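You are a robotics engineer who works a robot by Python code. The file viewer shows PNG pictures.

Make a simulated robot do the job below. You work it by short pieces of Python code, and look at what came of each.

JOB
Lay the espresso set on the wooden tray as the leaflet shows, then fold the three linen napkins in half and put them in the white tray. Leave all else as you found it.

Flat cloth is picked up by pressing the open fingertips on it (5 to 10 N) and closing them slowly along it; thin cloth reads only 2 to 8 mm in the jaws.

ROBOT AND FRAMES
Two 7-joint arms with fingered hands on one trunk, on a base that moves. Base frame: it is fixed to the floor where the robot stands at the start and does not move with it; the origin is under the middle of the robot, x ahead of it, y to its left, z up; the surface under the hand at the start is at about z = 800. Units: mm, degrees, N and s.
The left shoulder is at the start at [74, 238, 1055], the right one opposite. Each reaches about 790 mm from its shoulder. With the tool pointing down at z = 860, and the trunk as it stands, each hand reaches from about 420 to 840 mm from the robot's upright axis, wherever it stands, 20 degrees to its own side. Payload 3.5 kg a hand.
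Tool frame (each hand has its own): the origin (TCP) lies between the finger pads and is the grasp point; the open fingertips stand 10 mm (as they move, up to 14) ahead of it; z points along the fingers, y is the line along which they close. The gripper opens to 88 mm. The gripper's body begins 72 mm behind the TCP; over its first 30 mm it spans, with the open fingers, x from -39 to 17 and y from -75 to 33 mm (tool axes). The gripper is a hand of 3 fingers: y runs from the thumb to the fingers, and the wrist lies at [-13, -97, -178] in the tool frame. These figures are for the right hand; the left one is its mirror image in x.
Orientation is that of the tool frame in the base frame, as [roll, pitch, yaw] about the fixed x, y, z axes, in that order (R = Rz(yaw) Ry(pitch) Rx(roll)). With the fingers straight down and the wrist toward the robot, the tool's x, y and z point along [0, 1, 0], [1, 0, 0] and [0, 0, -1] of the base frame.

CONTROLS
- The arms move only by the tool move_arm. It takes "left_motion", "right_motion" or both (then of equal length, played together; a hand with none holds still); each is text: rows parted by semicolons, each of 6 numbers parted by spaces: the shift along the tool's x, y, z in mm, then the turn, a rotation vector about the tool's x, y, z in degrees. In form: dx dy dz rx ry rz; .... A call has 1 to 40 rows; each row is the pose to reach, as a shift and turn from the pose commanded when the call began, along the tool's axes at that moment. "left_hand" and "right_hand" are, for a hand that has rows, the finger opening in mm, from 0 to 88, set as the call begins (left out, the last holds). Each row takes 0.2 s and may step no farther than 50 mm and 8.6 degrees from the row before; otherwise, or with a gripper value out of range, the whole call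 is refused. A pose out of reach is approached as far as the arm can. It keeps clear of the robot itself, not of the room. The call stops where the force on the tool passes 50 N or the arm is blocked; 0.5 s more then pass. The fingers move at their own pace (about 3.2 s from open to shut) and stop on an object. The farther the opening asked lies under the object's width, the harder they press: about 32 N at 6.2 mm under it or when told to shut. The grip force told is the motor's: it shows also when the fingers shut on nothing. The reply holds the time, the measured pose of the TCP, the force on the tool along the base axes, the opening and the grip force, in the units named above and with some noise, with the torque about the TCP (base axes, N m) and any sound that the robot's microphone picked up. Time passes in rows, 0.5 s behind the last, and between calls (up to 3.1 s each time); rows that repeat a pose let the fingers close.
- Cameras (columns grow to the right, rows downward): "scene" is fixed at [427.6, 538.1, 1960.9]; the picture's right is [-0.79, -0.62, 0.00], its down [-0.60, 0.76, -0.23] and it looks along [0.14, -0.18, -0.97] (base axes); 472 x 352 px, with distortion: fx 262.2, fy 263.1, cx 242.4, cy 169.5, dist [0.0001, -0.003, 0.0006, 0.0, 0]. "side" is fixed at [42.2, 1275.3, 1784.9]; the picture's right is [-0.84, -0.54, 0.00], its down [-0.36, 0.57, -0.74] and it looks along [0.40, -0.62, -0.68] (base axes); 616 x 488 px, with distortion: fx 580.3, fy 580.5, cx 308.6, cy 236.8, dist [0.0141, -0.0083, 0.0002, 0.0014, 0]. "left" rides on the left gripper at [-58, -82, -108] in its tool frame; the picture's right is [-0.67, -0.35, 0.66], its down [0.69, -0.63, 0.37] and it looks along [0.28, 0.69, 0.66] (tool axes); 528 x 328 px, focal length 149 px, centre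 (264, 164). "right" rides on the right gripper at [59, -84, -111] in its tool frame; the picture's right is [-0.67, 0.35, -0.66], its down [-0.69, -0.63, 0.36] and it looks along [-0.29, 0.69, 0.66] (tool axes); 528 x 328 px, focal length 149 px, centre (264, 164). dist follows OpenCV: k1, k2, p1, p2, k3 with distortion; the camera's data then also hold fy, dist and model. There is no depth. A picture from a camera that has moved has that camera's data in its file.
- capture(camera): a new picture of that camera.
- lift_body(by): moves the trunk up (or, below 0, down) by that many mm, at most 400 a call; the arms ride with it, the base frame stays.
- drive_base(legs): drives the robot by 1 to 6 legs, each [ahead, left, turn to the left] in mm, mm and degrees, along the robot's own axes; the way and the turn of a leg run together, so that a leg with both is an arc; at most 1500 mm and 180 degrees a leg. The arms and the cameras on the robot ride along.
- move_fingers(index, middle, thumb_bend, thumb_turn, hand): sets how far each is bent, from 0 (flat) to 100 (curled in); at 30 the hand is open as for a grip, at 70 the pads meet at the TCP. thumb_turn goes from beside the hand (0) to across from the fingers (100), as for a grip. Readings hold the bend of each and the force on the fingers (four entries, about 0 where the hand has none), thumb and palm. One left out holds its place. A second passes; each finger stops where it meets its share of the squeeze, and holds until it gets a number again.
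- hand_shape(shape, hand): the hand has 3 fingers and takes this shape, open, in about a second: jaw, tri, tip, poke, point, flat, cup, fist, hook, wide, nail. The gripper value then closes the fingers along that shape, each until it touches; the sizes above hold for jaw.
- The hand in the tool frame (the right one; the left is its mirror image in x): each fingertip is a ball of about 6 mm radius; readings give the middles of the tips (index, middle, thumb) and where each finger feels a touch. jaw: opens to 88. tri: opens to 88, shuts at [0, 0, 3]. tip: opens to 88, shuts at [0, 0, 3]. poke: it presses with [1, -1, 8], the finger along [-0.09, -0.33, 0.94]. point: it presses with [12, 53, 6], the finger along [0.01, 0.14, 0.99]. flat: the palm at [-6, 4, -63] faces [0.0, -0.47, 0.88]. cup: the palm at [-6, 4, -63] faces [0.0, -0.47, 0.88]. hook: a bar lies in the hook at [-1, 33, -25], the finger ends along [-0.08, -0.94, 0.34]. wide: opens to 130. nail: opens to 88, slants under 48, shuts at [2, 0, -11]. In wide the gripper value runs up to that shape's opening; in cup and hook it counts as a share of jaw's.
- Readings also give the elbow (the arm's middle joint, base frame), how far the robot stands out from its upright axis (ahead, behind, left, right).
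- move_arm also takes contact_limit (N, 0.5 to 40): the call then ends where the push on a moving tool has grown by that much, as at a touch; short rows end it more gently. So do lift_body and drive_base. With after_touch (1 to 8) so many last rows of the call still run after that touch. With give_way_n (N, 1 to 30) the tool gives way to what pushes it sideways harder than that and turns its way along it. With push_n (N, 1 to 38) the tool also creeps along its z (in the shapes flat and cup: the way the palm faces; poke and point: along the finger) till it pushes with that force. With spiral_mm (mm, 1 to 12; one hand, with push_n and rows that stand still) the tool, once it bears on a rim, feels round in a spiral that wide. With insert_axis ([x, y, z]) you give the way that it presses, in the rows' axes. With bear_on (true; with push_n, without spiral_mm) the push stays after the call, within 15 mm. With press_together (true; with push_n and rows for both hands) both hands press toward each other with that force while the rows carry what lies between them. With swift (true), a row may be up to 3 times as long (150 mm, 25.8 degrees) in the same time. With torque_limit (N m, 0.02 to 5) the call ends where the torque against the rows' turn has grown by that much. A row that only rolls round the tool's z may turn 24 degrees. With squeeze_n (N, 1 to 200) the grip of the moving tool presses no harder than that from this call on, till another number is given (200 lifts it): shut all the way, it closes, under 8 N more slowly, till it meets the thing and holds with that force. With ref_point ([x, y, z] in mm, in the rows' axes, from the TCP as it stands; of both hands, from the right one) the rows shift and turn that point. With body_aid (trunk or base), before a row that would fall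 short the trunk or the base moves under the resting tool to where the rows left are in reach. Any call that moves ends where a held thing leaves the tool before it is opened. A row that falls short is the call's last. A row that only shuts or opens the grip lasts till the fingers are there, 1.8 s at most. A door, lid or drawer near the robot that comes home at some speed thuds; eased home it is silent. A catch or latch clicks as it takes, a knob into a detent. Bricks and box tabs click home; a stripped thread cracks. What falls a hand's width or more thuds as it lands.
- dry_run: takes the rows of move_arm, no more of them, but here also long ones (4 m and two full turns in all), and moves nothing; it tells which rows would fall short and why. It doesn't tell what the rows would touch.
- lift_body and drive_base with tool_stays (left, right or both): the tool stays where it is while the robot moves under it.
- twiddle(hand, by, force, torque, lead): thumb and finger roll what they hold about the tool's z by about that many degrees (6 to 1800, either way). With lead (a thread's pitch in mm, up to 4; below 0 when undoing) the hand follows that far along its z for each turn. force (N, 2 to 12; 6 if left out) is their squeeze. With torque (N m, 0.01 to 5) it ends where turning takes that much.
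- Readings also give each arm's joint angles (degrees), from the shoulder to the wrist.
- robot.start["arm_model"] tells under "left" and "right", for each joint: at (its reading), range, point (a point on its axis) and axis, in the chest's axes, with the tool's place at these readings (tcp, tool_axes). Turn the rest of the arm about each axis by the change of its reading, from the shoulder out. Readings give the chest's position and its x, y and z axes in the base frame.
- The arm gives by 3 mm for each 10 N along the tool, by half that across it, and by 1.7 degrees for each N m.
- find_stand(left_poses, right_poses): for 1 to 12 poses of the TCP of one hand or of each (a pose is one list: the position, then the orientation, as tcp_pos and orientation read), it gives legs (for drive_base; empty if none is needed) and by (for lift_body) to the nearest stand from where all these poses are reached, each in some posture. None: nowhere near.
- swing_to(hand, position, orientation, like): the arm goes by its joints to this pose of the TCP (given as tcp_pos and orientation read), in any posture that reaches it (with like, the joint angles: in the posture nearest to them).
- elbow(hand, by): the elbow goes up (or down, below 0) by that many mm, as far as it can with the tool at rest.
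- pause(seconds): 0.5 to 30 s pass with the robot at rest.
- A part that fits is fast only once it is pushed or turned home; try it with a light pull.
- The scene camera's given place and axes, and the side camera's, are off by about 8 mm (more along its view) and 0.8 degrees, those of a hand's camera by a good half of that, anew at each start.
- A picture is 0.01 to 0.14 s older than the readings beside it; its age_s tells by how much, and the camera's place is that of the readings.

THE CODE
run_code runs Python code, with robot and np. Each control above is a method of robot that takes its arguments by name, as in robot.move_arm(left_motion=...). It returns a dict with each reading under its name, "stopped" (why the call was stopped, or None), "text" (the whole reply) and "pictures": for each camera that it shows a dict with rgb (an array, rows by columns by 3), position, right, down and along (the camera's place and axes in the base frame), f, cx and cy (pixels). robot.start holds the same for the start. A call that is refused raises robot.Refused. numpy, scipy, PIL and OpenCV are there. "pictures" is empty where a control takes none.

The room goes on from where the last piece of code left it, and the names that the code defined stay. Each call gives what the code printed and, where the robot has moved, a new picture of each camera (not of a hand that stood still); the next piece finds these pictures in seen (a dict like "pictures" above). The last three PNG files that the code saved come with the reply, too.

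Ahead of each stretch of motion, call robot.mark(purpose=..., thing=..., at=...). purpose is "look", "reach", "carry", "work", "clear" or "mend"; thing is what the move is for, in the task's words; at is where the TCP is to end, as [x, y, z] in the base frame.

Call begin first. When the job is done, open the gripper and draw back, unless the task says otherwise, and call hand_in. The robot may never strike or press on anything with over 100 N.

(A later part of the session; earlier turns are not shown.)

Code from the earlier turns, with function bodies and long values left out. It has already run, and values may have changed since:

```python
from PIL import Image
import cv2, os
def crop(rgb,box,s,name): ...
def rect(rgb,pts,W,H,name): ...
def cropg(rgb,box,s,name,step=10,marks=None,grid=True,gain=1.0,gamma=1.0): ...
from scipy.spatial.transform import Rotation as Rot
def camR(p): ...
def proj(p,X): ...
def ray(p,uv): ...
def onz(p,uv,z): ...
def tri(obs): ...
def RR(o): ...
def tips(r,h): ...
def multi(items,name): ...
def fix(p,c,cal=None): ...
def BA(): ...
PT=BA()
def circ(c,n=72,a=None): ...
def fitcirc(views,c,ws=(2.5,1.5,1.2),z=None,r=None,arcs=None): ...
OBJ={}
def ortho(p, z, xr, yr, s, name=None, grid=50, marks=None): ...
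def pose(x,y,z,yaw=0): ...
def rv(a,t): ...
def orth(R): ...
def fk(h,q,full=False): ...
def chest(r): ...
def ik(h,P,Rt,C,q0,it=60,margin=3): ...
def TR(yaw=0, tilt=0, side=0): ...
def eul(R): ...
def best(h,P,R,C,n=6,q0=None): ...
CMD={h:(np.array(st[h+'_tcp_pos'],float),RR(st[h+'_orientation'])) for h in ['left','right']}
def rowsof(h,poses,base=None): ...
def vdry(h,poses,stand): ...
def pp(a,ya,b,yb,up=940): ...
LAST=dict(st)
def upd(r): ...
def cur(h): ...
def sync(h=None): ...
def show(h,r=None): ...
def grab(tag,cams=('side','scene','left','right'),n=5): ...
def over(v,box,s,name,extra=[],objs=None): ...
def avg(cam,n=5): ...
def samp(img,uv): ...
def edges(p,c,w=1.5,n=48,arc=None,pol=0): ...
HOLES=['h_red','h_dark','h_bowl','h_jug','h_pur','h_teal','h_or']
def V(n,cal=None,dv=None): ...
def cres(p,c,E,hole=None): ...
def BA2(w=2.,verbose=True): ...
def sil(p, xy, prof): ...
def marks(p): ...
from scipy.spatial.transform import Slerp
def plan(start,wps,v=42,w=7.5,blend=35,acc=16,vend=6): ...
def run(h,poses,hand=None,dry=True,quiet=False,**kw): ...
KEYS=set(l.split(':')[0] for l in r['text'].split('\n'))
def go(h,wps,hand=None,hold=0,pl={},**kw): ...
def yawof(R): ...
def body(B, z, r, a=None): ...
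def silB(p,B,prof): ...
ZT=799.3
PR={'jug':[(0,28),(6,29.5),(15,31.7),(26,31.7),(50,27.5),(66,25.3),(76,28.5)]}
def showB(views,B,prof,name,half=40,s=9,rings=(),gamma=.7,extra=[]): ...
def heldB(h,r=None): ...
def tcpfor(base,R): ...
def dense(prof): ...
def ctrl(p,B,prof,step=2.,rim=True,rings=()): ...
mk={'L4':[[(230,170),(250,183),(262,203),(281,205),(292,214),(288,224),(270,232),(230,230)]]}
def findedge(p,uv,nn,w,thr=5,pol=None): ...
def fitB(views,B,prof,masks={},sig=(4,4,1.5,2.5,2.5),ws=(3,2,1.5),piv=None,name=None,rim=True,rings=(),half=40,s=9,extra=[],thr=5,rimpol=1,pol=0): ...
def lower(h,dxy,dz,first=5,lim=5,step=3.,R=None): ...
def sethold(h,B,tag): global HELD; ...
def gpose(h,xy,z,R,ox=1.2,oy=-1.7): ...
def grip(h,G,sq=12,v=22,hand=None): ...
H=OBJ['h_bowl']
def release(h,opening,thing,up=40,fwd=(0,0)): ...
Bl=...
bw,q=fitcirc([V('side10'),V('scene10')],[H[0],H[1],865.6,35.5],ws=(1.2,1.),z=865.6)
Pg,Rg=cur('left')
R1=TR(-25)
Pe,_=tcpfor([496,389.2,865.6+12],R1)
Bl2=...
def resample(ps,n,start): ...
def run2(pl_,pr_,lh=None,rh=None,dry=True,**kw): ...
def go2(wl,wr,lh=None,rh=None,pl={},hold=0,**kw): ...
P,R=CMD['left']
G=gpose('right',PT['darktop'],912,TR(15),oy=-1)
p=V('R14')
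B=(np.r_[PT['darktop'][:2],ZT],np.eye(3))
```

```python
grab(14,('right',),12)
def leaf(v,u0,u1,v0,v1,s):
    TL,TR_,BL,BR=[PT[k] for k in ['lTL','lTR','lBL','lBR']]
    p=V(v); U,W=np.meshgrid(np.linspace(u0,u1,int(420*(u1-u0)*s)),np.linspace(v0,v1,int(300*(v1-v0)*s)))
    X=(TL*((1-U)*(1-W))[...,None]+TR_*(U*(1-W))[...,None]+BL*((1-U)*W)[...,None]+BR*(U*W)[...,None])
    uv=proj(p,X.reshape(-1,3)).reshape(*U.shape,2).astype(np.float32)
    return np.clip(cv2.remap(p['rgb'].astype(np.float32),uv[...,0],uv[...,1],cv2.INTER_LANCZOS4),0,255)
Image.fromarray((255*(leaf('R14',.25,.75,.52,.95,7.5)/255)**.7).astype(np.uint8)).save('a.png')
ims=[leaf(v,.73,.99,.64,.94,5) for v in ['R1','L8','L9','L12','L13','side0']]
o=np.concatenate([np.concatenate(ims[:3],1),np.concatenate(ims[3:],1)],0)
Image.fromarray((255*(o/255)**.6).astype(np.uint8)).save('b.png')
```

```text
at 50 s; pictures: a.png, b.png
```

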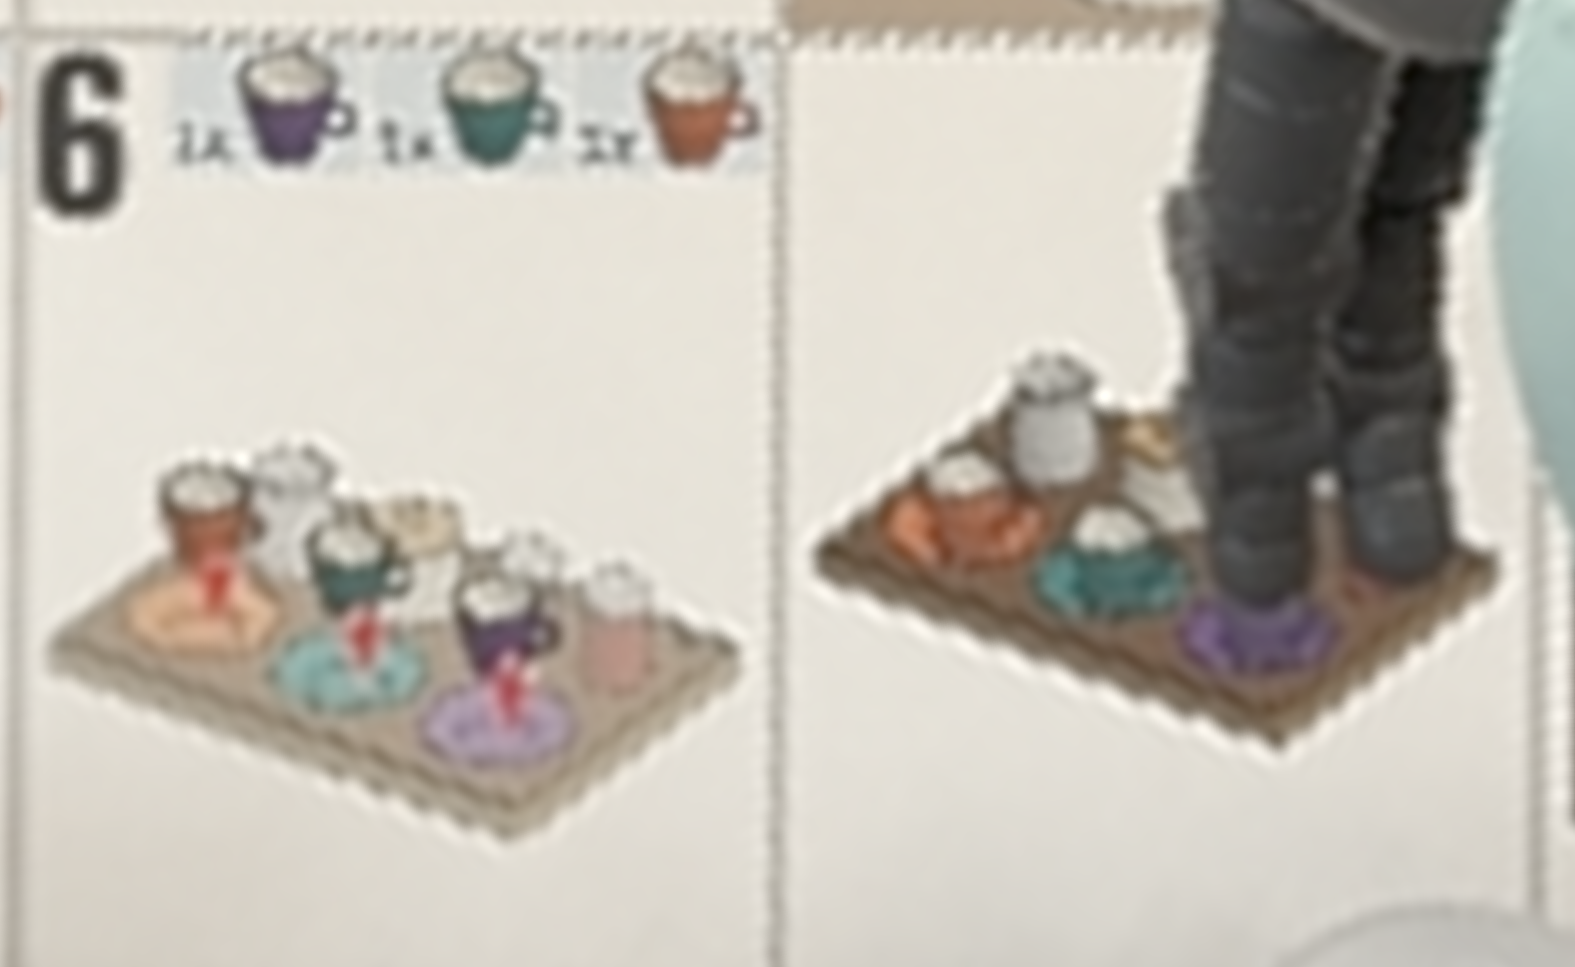

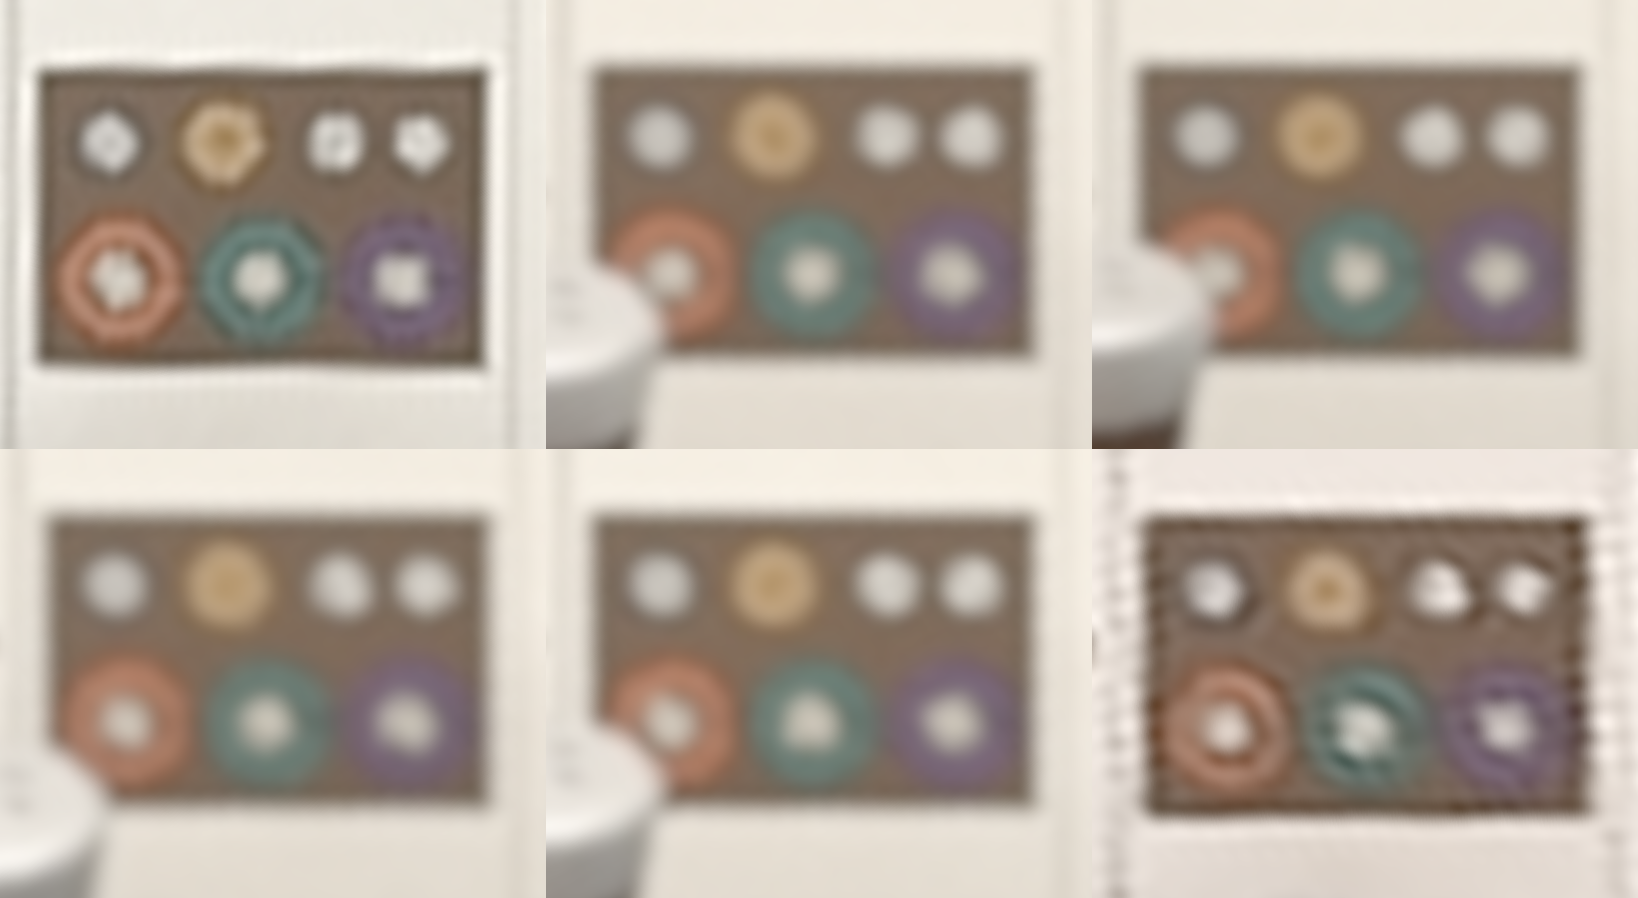

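```python
Bd=fitB(['R14'],B,PR['shaker'],masks={'R14':[[(232,215),(250,207),(290,190),(290,240),(232,240)]]},sig=(3,3,.3,.2,.2),ws=(2,1.5),rim=False,rimpol=0)
G=gpose('right',Bd[0],866,TR(15),oy=-1)
grip('right',G,12)
grab(15,('right',))
mk['R15']=[[(236,212),(248,203),(268,196),(272,178),(258,165),(290,130),(340,130),(340,240),(236,240)]]
Bd2=fitB(['R15'],(np.r_[Bd[0][:2],ZT],np.eye(3)),PR['shaker'],masks=mk,sig=(3,3,.3,1.5,1.5),rim=False,rimpol=0,name='a.png',half=36,s=12)
```

```text
fit [-0.49, 0.7, 1.15, -0.23, 0.45] base [638.8 322.9 800.5] axis [0.008, 0.004, 1.0] med 0.26 n 57
right t 51.1 pos [639.4, 323.6, 866.1] ori [-179.9, 0.0, 105.1] F [-1.0, 0.3, 1.2] gap 65.5 gF 0.1 elbow [393.0, 41.0, 1056.0] stop None
   ["right joints allow a turn about the tool's z of: [130.0, -20.0]"]
right t 53.0 pos [639.4, 323.4, 865.9] ori [-179.9, 0.0, 105.1] F [-0.8, 0.5, 1.2] gap 39.1 gF 12.3 elbow [393.0, 41.0, 1056.0] stop None
   ['left_mean force: [-1.0, 0.93, -0.27]', 'right_mean force: [-0.82, 0.4, 1.22]', 'right_touch: [[5.0, 20.9, 3.0], [-7.7, 20.9, 3.0], [-0.2, -23.4, 1.0]]', "right joints allow a turn about the tool's z of: [130.0, -20.0]"]
[[5.2, 25.9, 2.8], [-8.2, 24.5, 2.5], [-0.1, -26.7, 2.4]] [6.5, 4.0, 0.0, 0.0, 10.5, 0.1]
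fit [0.79, 0.28, 0.14, -0.38, 0.03] base [639.6 322.7 799.4] axis [0.001, 0.007, 1.0] med 0.34 n 45
at 53 s; pictures: scene, right, side, a.png
```

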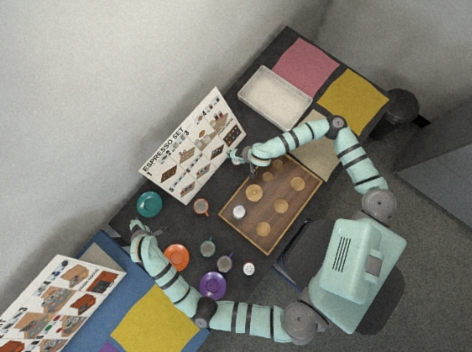

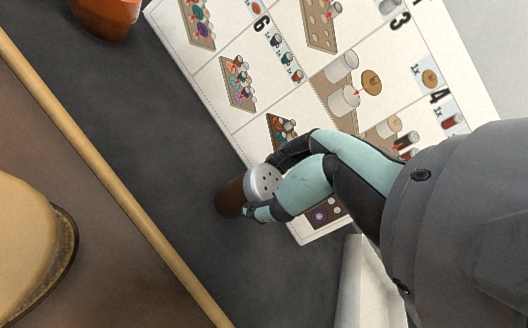

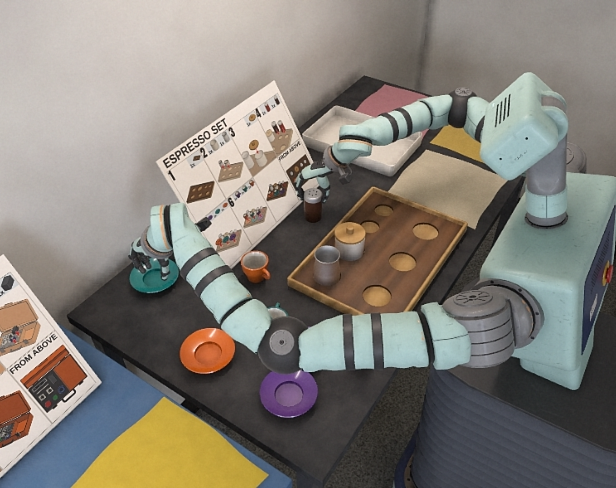

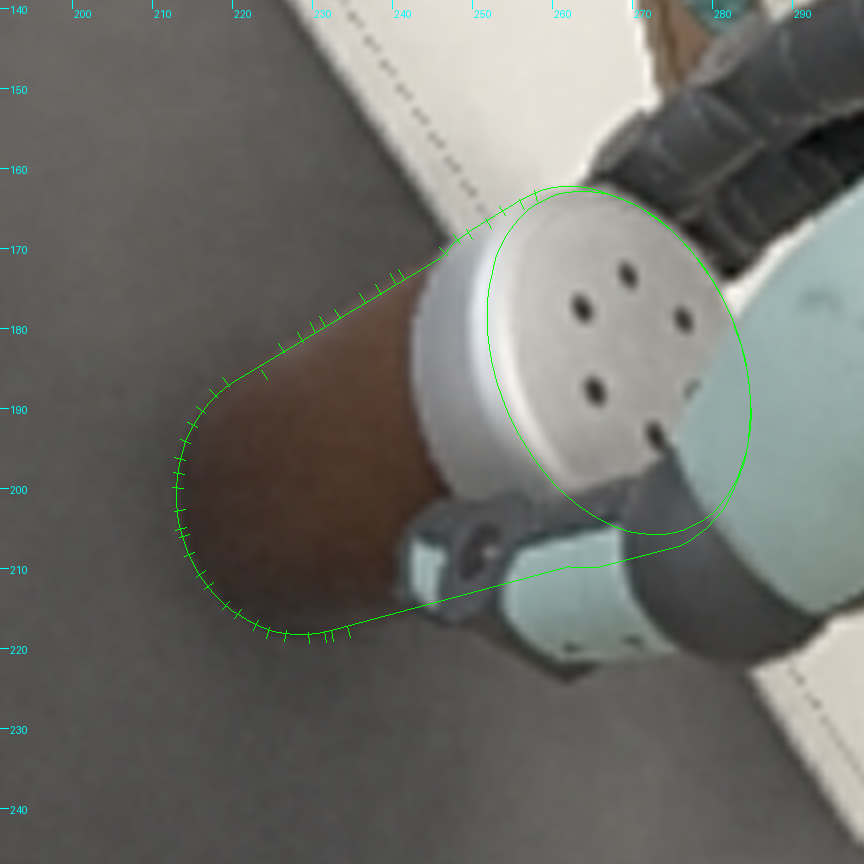

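```python
sethold('right',Bd2,15); Pg,Rg=cur('right'); sync('right')
R1=TR(15); H=OBJ['h_dark']
robot.mark(purpose='carry',thing='dark shaker',at=[495,290,874])
Pe,_=tcpfor([H[0],H[1],H[2]+10],R1)
go('right',[(Pg+[0,0,58],Rg),([Pe[0],Pe[1],924],R1),(Pe,R1)],pl=dict(v=36,blend=35))
print(LAST['right_fingertips'],LAST.get('right_touch'))
grab(16,('right','side'))
mk['R16']=mk['R15']
Bd3=fitB(['R16','side16'],heldB('right'),PR['shaker'],masks=mk,sig=(3,3,.5,2,2),ws=(2,1.5),rim=False,rimpol=0,name='a.png',half=32,s=12,extra=[circ(H)]); print(H)
over('R16',(0,100,300,328),4,'c.png',objs=HOLES)
```

```text
right t 55.3 pos [494.1, 290.4, 889.5] ori [179.8, 0.0, 105.0] F [-0.3, 0.5, -0.3] gap 38.2 gF 12.3 elbow [341.0, -28.0, 1086.0] stop None
   ['right_touch: [[3.8, 21.7, 2.8], [-8.7, 20.6, 3.1], [-0.5, -23.5, 1.0]]', "right joints allow a turn about the tool's z of: [340.0, -30.0]"]
[[5.2, 25.9, 2.8], [-8.2, 24.5, 2.5], [-0.1, -26.7, 2.4]] [[3.8, 21.7, 2.8], [-8.7, 20.6, 3.1], [-0.5, -23.5, 1.0]]
fit [1.51, -0.97, -0.35, 0.45, 1.88] base [493.9 289.3 822.7] axis [0.028, -0.003, 1.0] med 0.22 n 81
[494.6 289.6 813.6  23.5]
at 55 s; pictures: scene, right, side, a.png, c.png
```

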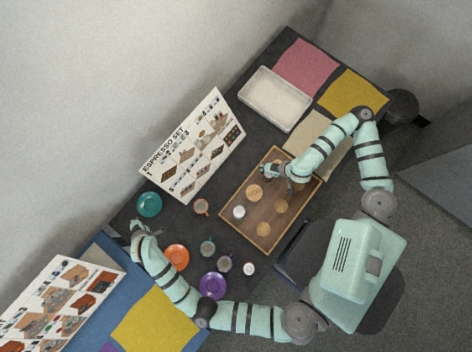

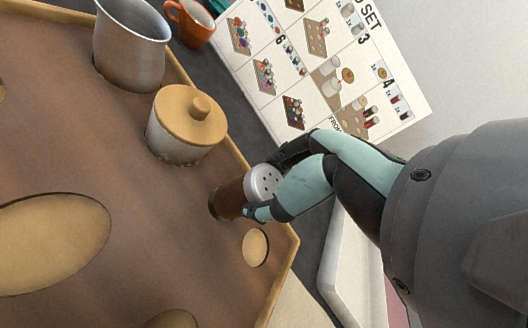

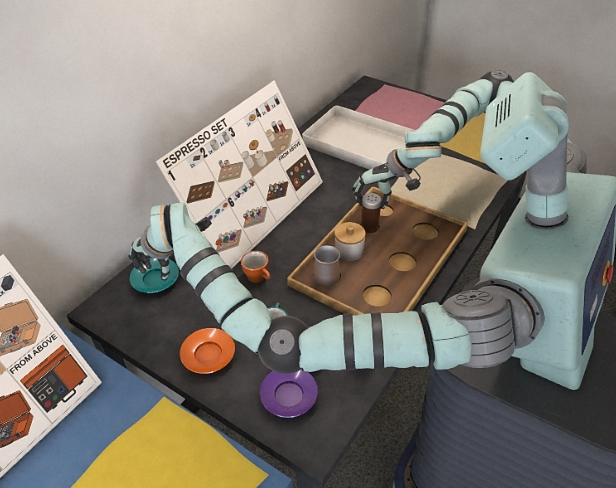

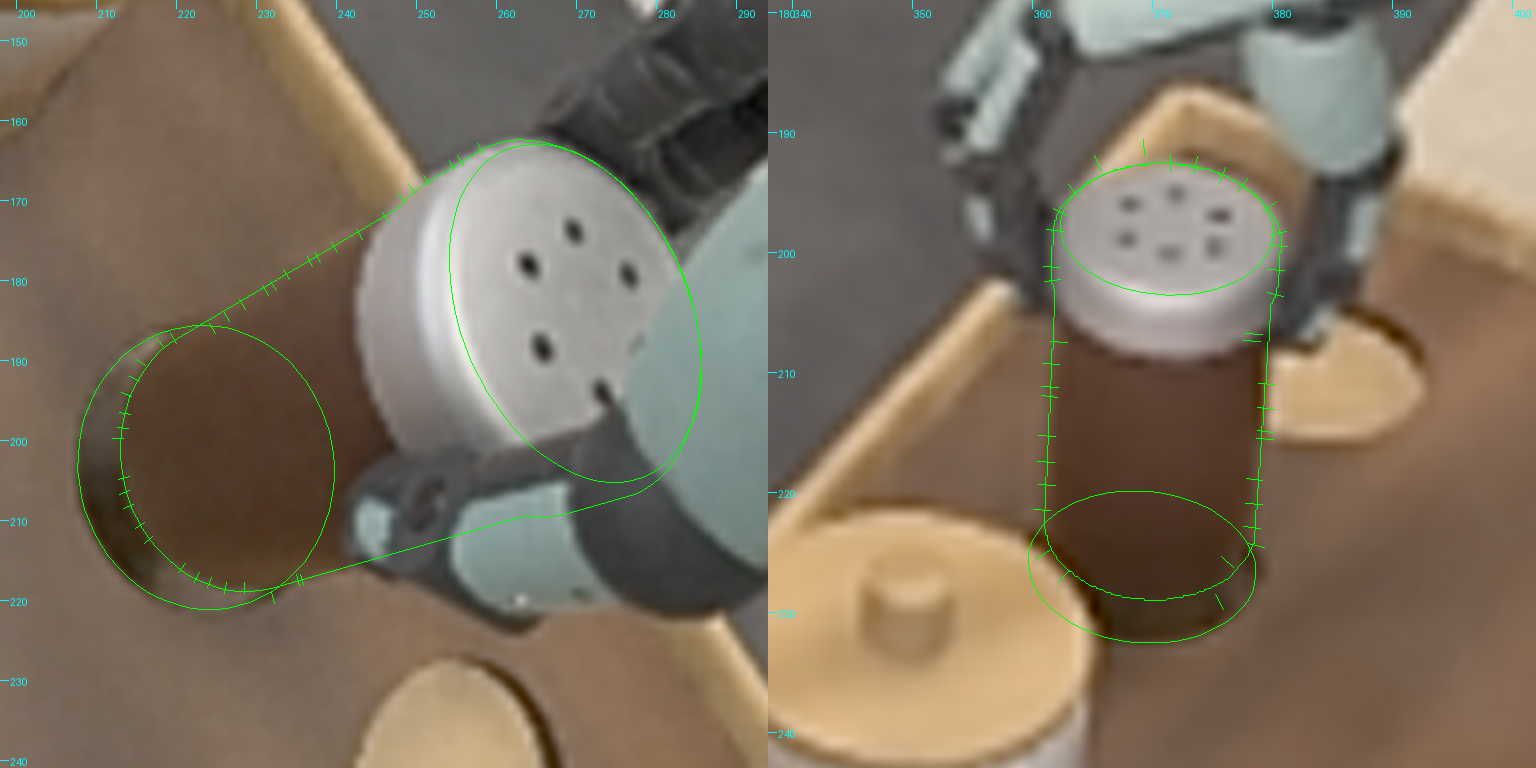

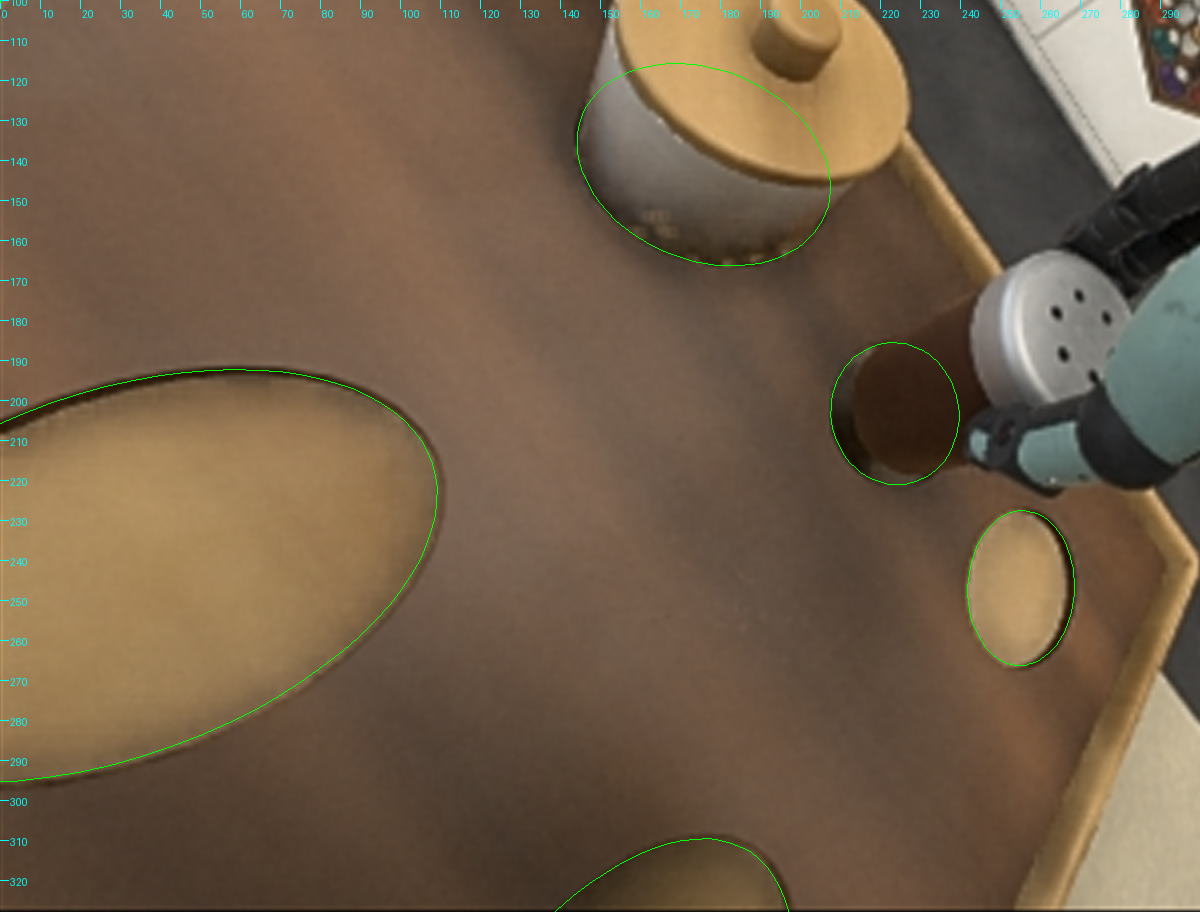

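```python
sethold('right',Bd3,16)
lower('right',(0.4,0.0),17.3)
print(heldB('right')[0])
grab(17,('right','side')); mk['R17']=mk['R15']
showB(['R17','side17'],heldB('right'),PR['shaker'],'a.png',half=30,s=12,extra=[circ(H)])
```

```text
right t 56.8 pos [494.4, 290.9, 873.7] ori [179.7, 0.0, 105.0] F [-0.2, 0.5, 0.8] gap 38.2 gF 11.8 elbow [342.0, -28.0, 1077.0] stop None
   ['right_touch: [[4.6, 21.4, 3.5], [-7.8, 20.5, 3.0], [-0.5, -22.8, 1.8]]', "right joints allow a turn about the tool's z of: [340.0, -40.0]"]
[[5.2, 25.9, 2.8], [-8.2, 24.5, 2.5], [-0.1, -26.7, 2.4]] [[4.6, 21.4, 3.5], [-7.8, 20.5, 3.0], [-0.5, -22.8, 1.8]]
[494.3 289.9 806.9]
at 57 s; pictures: scene, right, side, a.png
```

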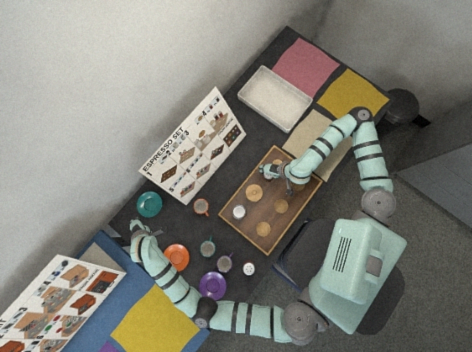

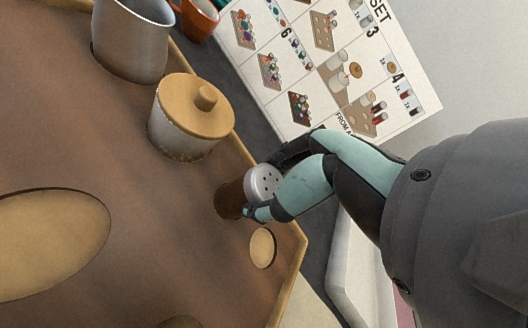

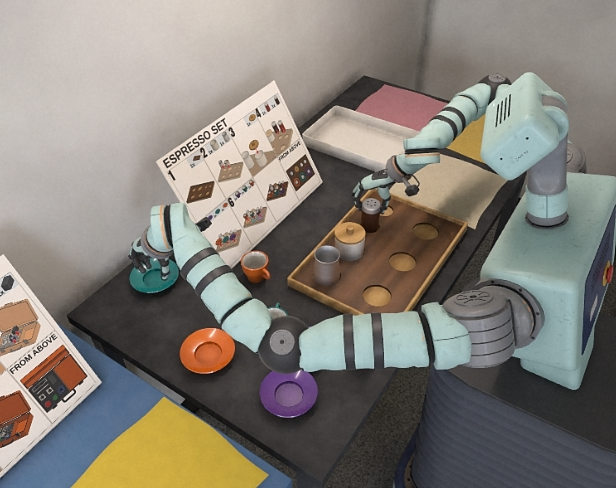

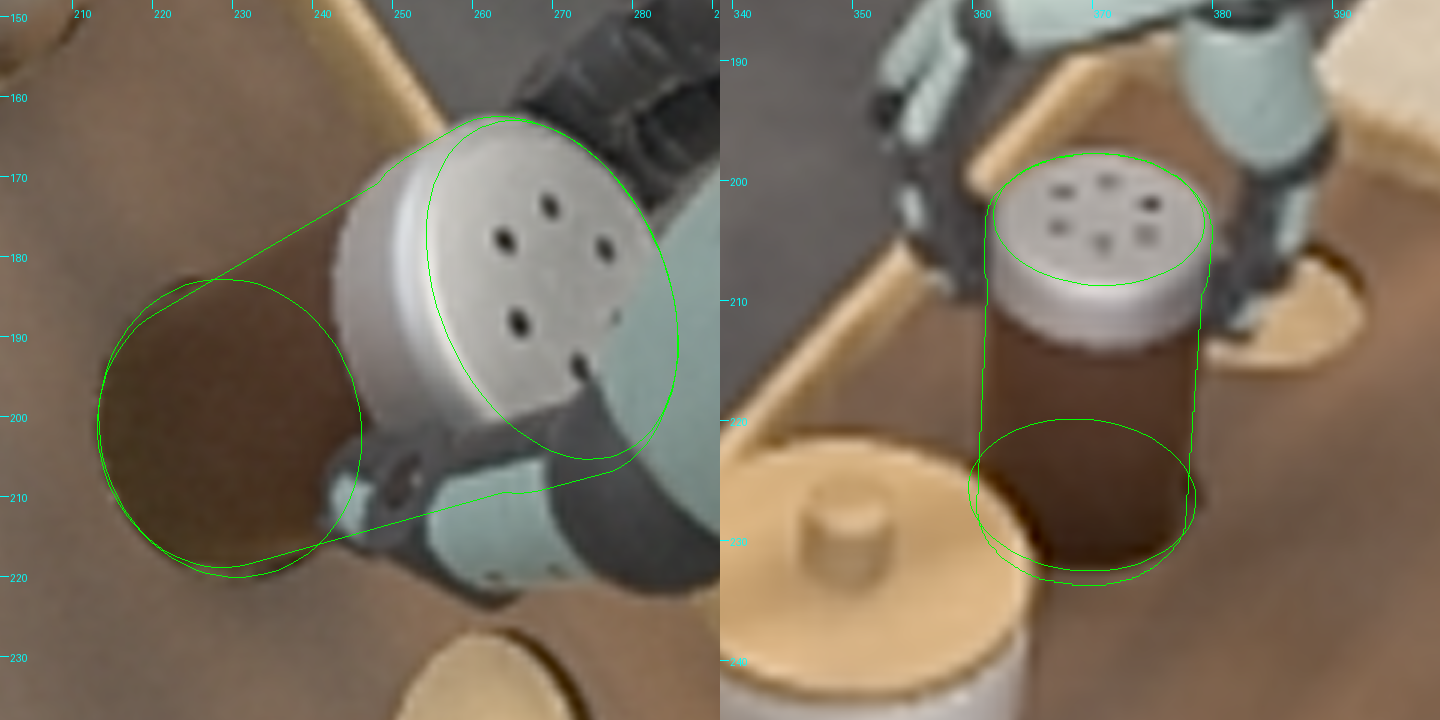

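```python
release('right',66,'dark shaker',up=0)
P,R=CMD['right']
robot.mark(purpose='reach',thing='red shaker',at=[331,639,866])
G=gpose('right',PT['redtop'],912,TR(60),oy=-1)
go('right',[(P+[0,0,70],R),([G[0][0]+12,G[0][1]-30,945],TR(58)),G])
print(LAST['right_joint angles'],LAST['chest position'])
grab(18,('right','side'))
B=(np.r_[PT['redtop'][:2],ZT],np.eye(3))
mk['R18']=[[(232,215),(250,207),(290,190),(290,240),(232,240)]]
Br=fitB(['R18'],B,PR['shaker'],masks=mk,sig=(3,3,.3,.2,.2),ws=(2,1.5),rim=False,rimpol=0,name='a.png',half=34,s=12)
```

```text
['left_mean force: [0.4, 0.73, -1.04]', 'right_mean force: [-0.25, 0.42, 0.64]', "right joints allow a turn about the tool's z of: [340.0, -40.0]"]
right t 61.5 pos [330.7, 641.9, 912.0] ori [179.9, 0.1, 149.8] F [-0.3, -1.0, 0.0] gap 64.9 gF 0.0 elbow [405.0, 289.0, 1118.0] stop None
   ["right joints allow a turn about the tool's z of: [20.0, -30.0]"]
[117.7, 10.8, -75.3, 106.0, -139.2, 80.2, -133.9] [65.6, 418.8, 1055.2]
fit [-0.83, 0.19, 1.23, -0.08, 0.54] base [329.1 639.  800.5] axis [0.009, 0.001, 1.0] med 0.2 n 65
at 62 s; pictures: scene, right, side, a.png
```

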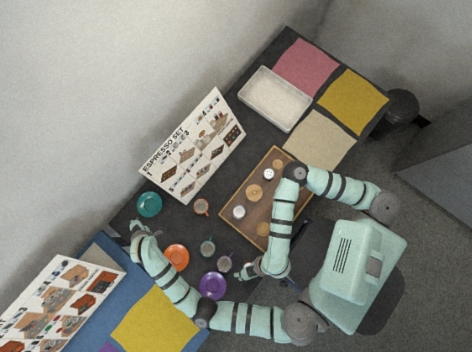

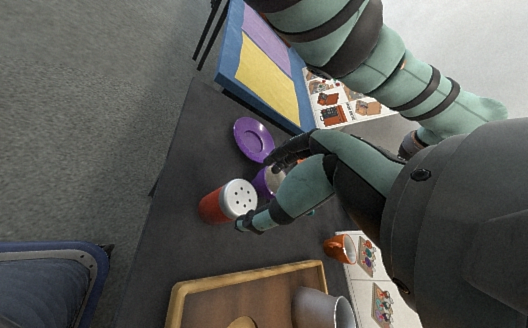

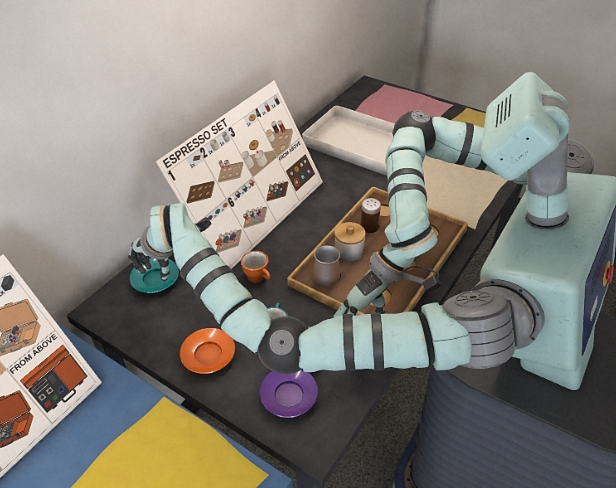

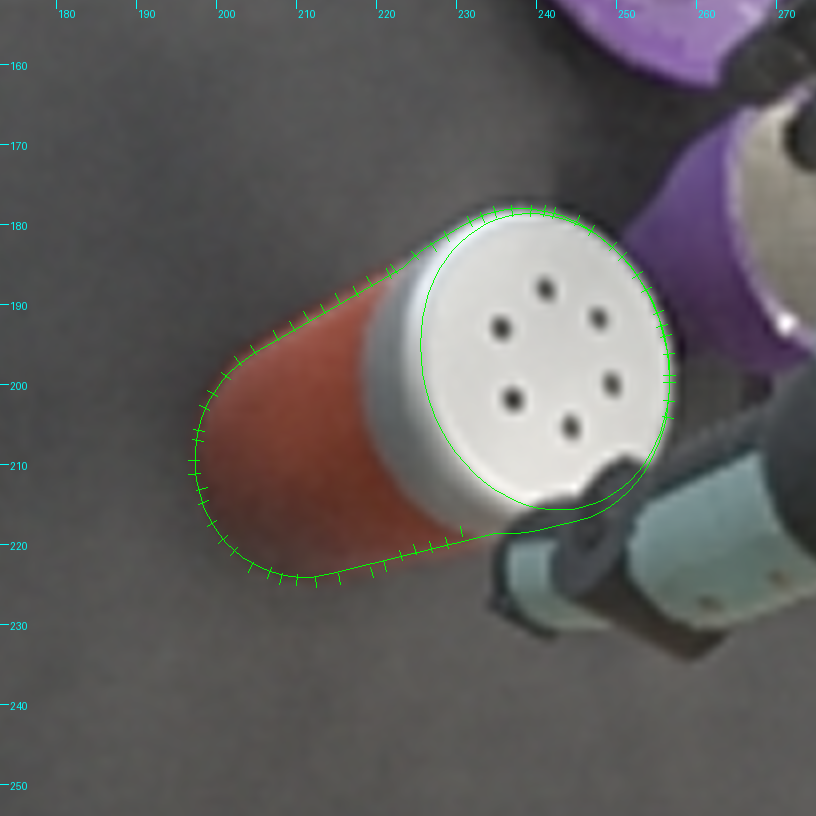

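```python
PR['shaker']=[(0,21),(2,22),(67,22),(67.01,22.9),(78,22.9),(80,21.3)]
Br=fitB(['R18'],B,PR['shaker'],masks=mk,sig=(3,3,.3,.2,.2),ws=(2,1.5),rim=False,rimpol=0)
G=gpose('right',Br[0],866,TR(60),oy=-1)
grip('right',G,12)
grab(19,('right',))
mk['R19']=mk['R15']
Br2=fitB(['R19'],(np.r_[Br[0][:2],ZT],np.eye(3)),PR['shaker'],masks=mk,sig=(3,3,.3,1.5,1.5),rim=False,rimpol=0,name='a.png',half=36,s=12)
```

```text
fit [-0.08, 0.41, 0.02, 0.06, 0.28] base [330.1 639.3 799.3] axis [0.005, -0.001, 1.0] med 0.22 n 66
right t 62.6 pos [329.5, 640.6, 865.8] ori [180.0, 0.0, 150.3] F [-0.8, 0.8, 1.5] gap 64.9 gF 0.1 elbow [408.0, 291.0, 1091.0] stop None
   ["right joints allow a turn about the tool's z of: [20.0, -30.0]"]
right t 64.3 pos [329.4, 640.5, 866.0] ori [180.0, 0.0, 150.2] F [-1.1, 0.6, 1.4] gap 37.9 gF 11.9 elbow [408.0, 291.0, 1091.0] stop None
   ['left_mean force: [-0.96, -0.26, -1.21]', 'right_mean force: [-0.74, 0.71, 1.55]', 'right_touch: [[4.2, 19.9, 3.1], [-7.6, 21.3, 2.9], [0.1, -22.8, 2.7]]', "right joints allow a turn about the tool's z of: [20.0, -30.0]"]
[[5.0, 24.2, 3.3], [-9.7, 24.2, 2.9], [-0.8, -27.5, 2.2]] [7.0, 4.1, 0.0, 0.0, 11.0, 0.0]
fit [1.54, 0.76, 0.19, -0.71, 1.34] base [330.1 639.2 799.5] axis [0.023, 0.012, 1.0] med 0.19 n 48
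at 64 s; pictures: scene, right, side, a.png
```

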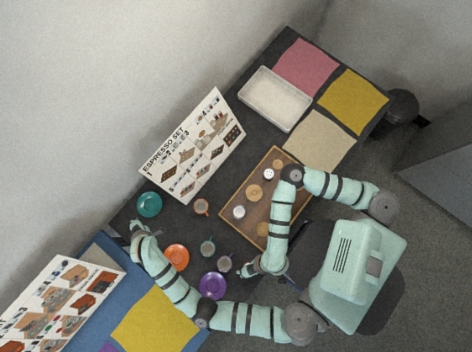

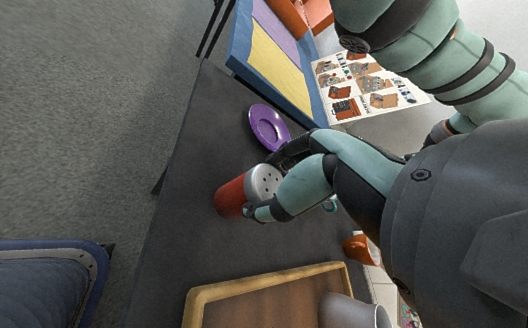

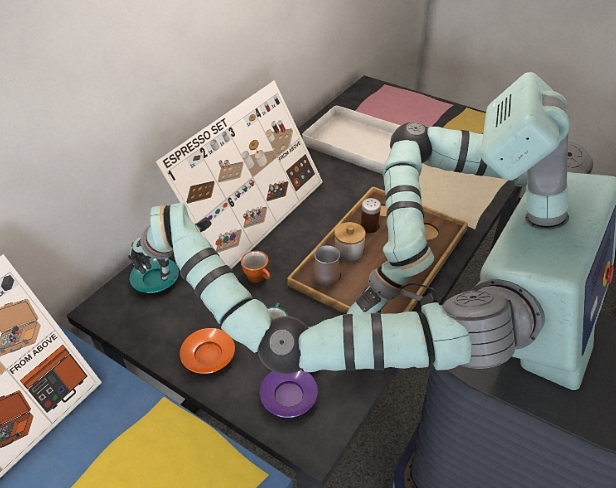

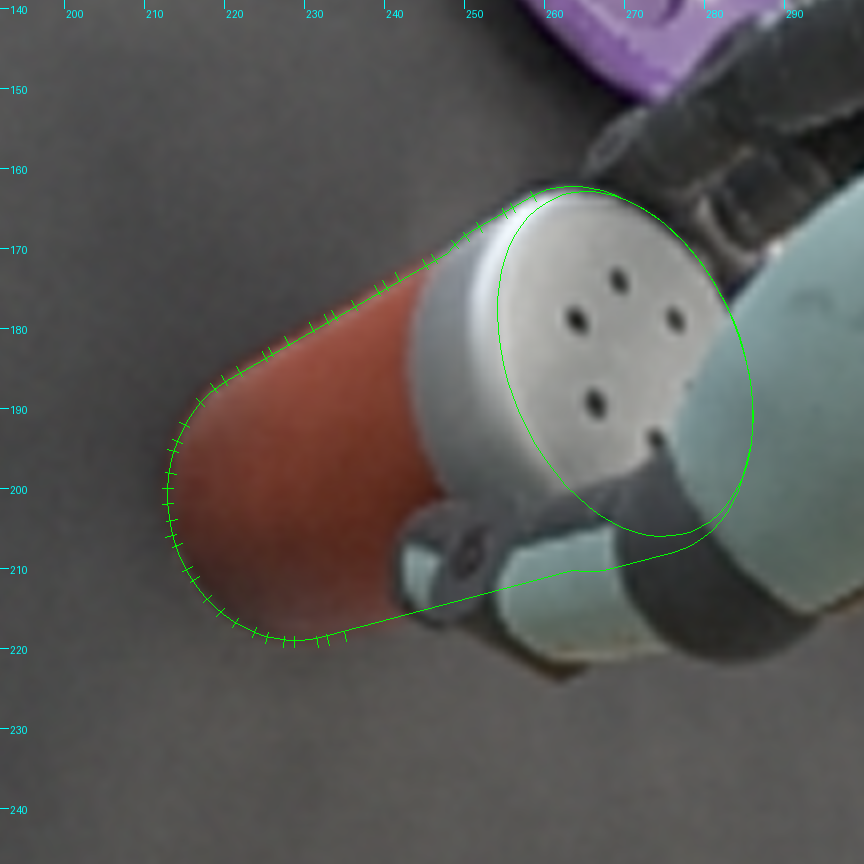

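```python
sethold('right',Br2,19); Pg,Rg=cur('right'); sync('right')
R1=TR(15); H=OBJ['h_red']
robot.mark(purpose='carry',thing='red shaker',at=[494,215,874])
Pe,_=tcpfor([H[0],H[1],H[2]+10],R1)
go('right',[(Pg+[0,0,70],Rg),([410,255,950],TR(28)),([Pe[0],Pe[1],935],R1),(Pe,R1)],pl=dict(v=38,blend=45))
print(LAST['right_fingertips'],LAST.get('right_touch'))
grab(20,('right','side'))
mk['R20']=mk['R15']
Br3=fitB(['R20','side20'],heldB('right'),PR['shaker'],masks=mk,sig=(3,3,.5,2,2),ws=(2,1.5),rim=False,rimpol=0,name='a.png',half=32,s=12,extra=[circ(H)]); print(H)
```

```text
DRY: right hand would fall short: row 11, 12, 13, 14 (row 11: joint 4, 5 at its end (1 is at the shoulder); short by 22.0 mm and 2.0 degrees; another posture of the arm reaches the last pose; with body_aid the robot looks for a place from which the rows are in reach)
right fingertips at the last pose, as now bent (base frame): [[516.0, 226.0, 887.0], [519.0, 212.0, 887.0], [468.0, 209.0, 888.0]]
Traceback (most recent call last):
  File "code40", line 6, in <module>
    go('right',[(Pg+[0,0,70],Rg),([410,255,950],TR(28)),([Pe[0],Pe[1],935],R1),(Pe,R1)],pl=dict(v=38,blend=45))
    ~~^^^^^^^^^^^^^^^^^^^^^^^^^^^^^^^^^^^^^^^^^^^^^^^^^^^^^^^^^^^^^^^^^^^^^^^^^^^^^^^^^^^^^^^^^^^^^^^^^^^^^^^^^
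  File "code15", line 39, in go
    return run(h,ps,hand,**kw)
  File "code15", line 26, in run
    if 'every row' not in d['text']: print('DRY:',d['text']); raise RuntimeError('dry run')
                                                              ^^^^^^^^^^^^^^^^^^^^^^^^^^^^^
RuntimeError: dry run
at 64 s; pictures: scene, side
```

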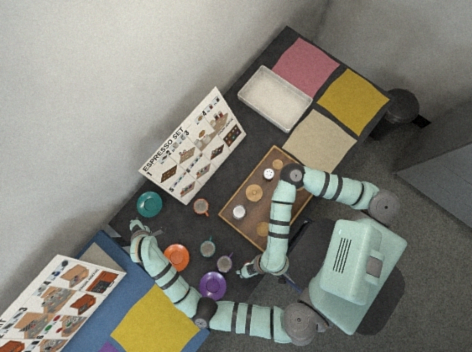

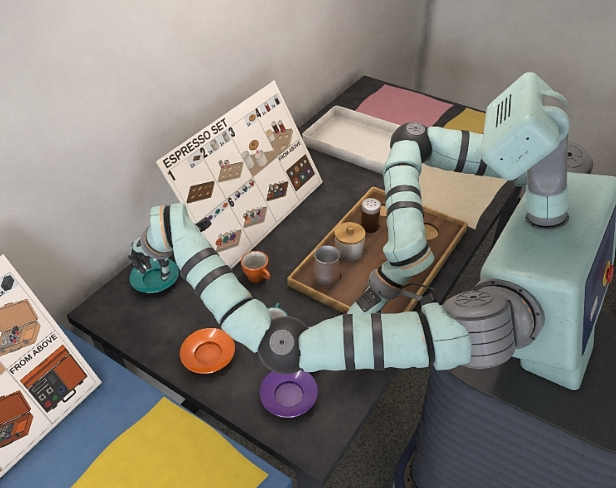

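```python
go('right',[(Pg+[8,-10,110],Rg),([Pe[0],Pe[1],980],R1),(Pe,R1)],pl=dict(v=38,blend=45))
print(LAST['right_fingertips'],LAST.get('right_touch'))
grab(20,('right','side'))
mk['R20']=mk['R15']
Br3=fitB(['R20','side20'],heldB('right'),PR['shaker'],masks=mk,sig=(3,3,.5,2,2),ws=(2,1.5),rim=False,rimpol=0,name='a.png',half=32,s=12,extra=[circ(H)]); print(H)
```

```text
right t 69.2 pos [493.8, 215.7, 890.3] ori [-179.9, 0.0, 105.1] F [-1.2, -0.1, 0.0] gap 36.9 gF 11.9 elbow [272.0, -76.0, 1112.0] stop None
   ['right_touch: [[4.0, 21.1, 3.1], [-9.5, 19.8, 2.1], [-0.4, -23.0, 1.7]]', "right joints allow a turn about the tool's z of: [350.0, -20.0]"]
[[5.0, 24.2, 3.3], [-9.7, 24.2, 2.9], [-0.8, -26.9, 3.4]] [[4.0, 21.1, 3.1], [-9.5, 19.8, 2.1], [-0.4, -23.0, 1.7]]
fit [-1.27, -0.23, 0.22, -0.93, -1.29] base [493.5 213.  824. ] axis [0.004, 0.009, 1.0] med 0.19 n 87
[493.7 214.7 813.6  23.4]
at 69 s; pictures: scene, right, side, a.png
```

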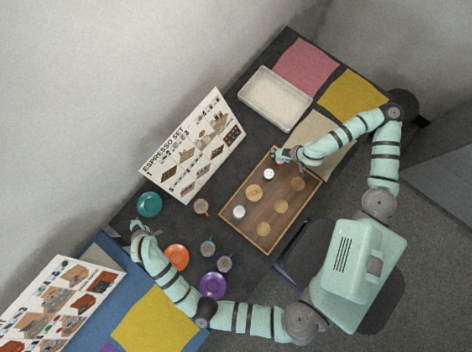

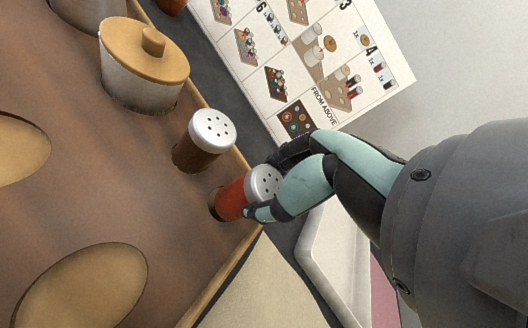

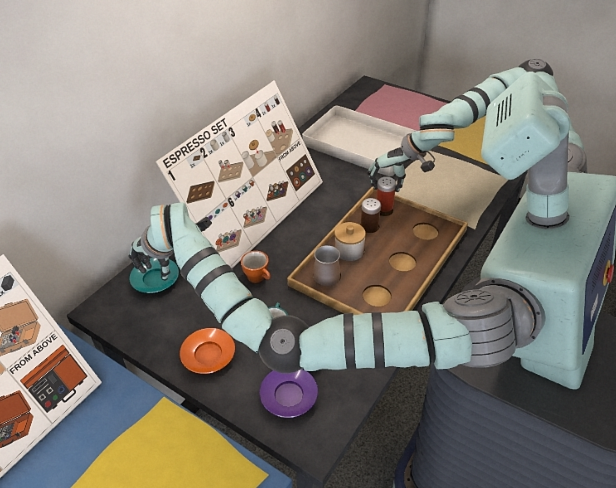

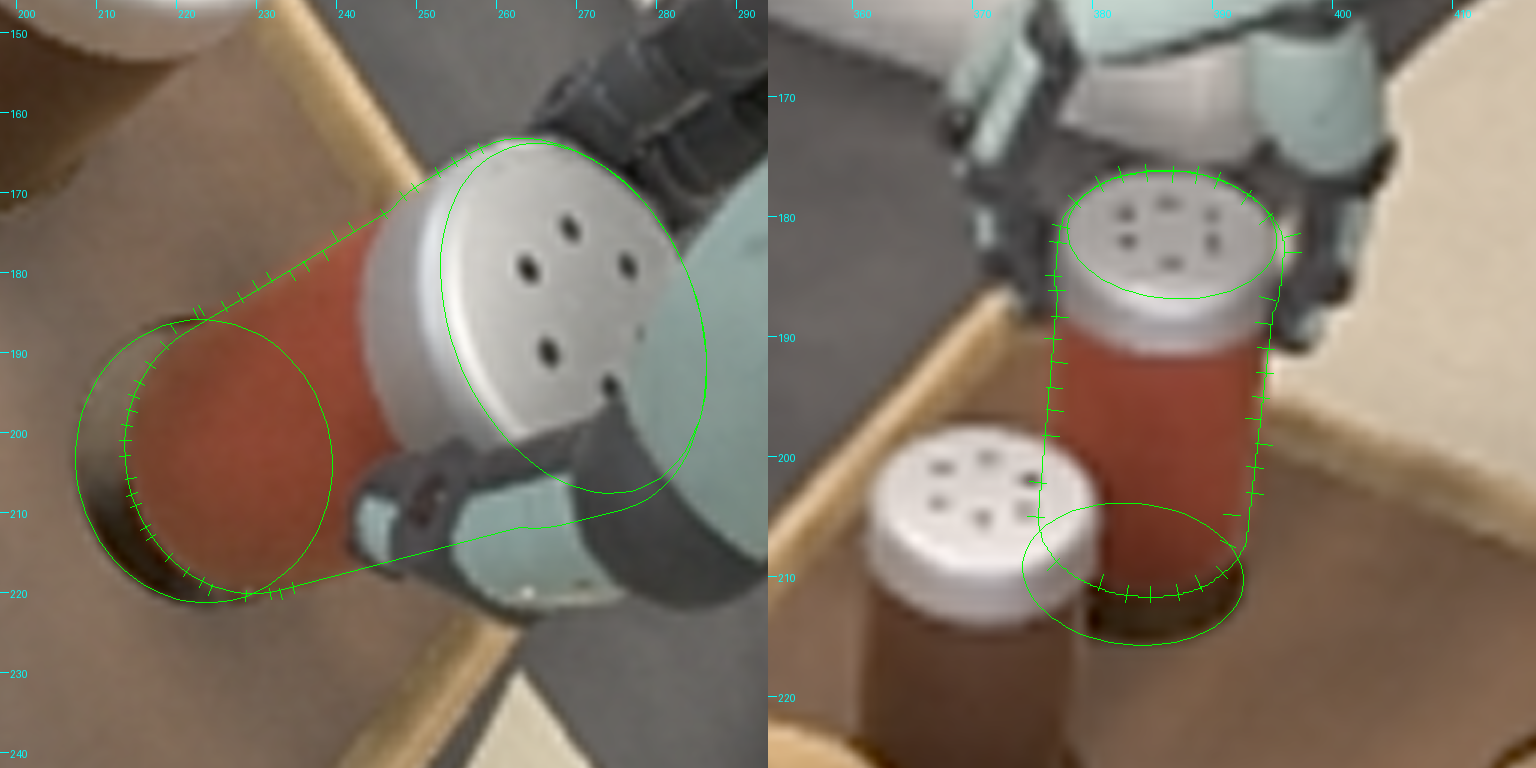

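```python
sethold('right',Br3,20)
lower('right',(0.1,1.1),18.5)
print(heldB('right')[0])
grab(21,('right','side'))
showB(['R21','side21'],heldB('right'),PR['shaker'],'a.png',half=30,s=12,extra=[circ(H)])
```

```text
right t 71.3 pos [493.7, 217.1, 873.9] ori [-179.9, 0.0, 105.1] F [0.1, 0.6, 0.7] gap 36.9 gF 11.8 elbow [276.0, -75.0, 1104.0] stop stopped in row 6 (right hand): the force on the tool changed by as much as was asked; the commanded pose now lies on the row's line, as far along as the tool got
   ['right_touch: [[3.8, 20.9, 3.0], [-9.5, 20.1, 2.9], [-0.7, -22.7, 1.9]]', "right joints allow a turn about the tool's z of: [350.0, -30.0]", "stopped in row 6 (right hand): the force on the tool changed by as much as was asked; the commanded pose now lies on the row's line, as far along as the tool got"]
[[5.0, 24.2, 3.3], [-9.7, 24.2, 2.9], [-0.9, -26.4, 0.6]] [[3.8, 20.9, 3.0], [-9.5, 20.1, 2.9], [-0.7, -22.7, 1.9]]
[493.4 214.4 807.6]
at 71 s; pictures: scene, right, side, a.png
```

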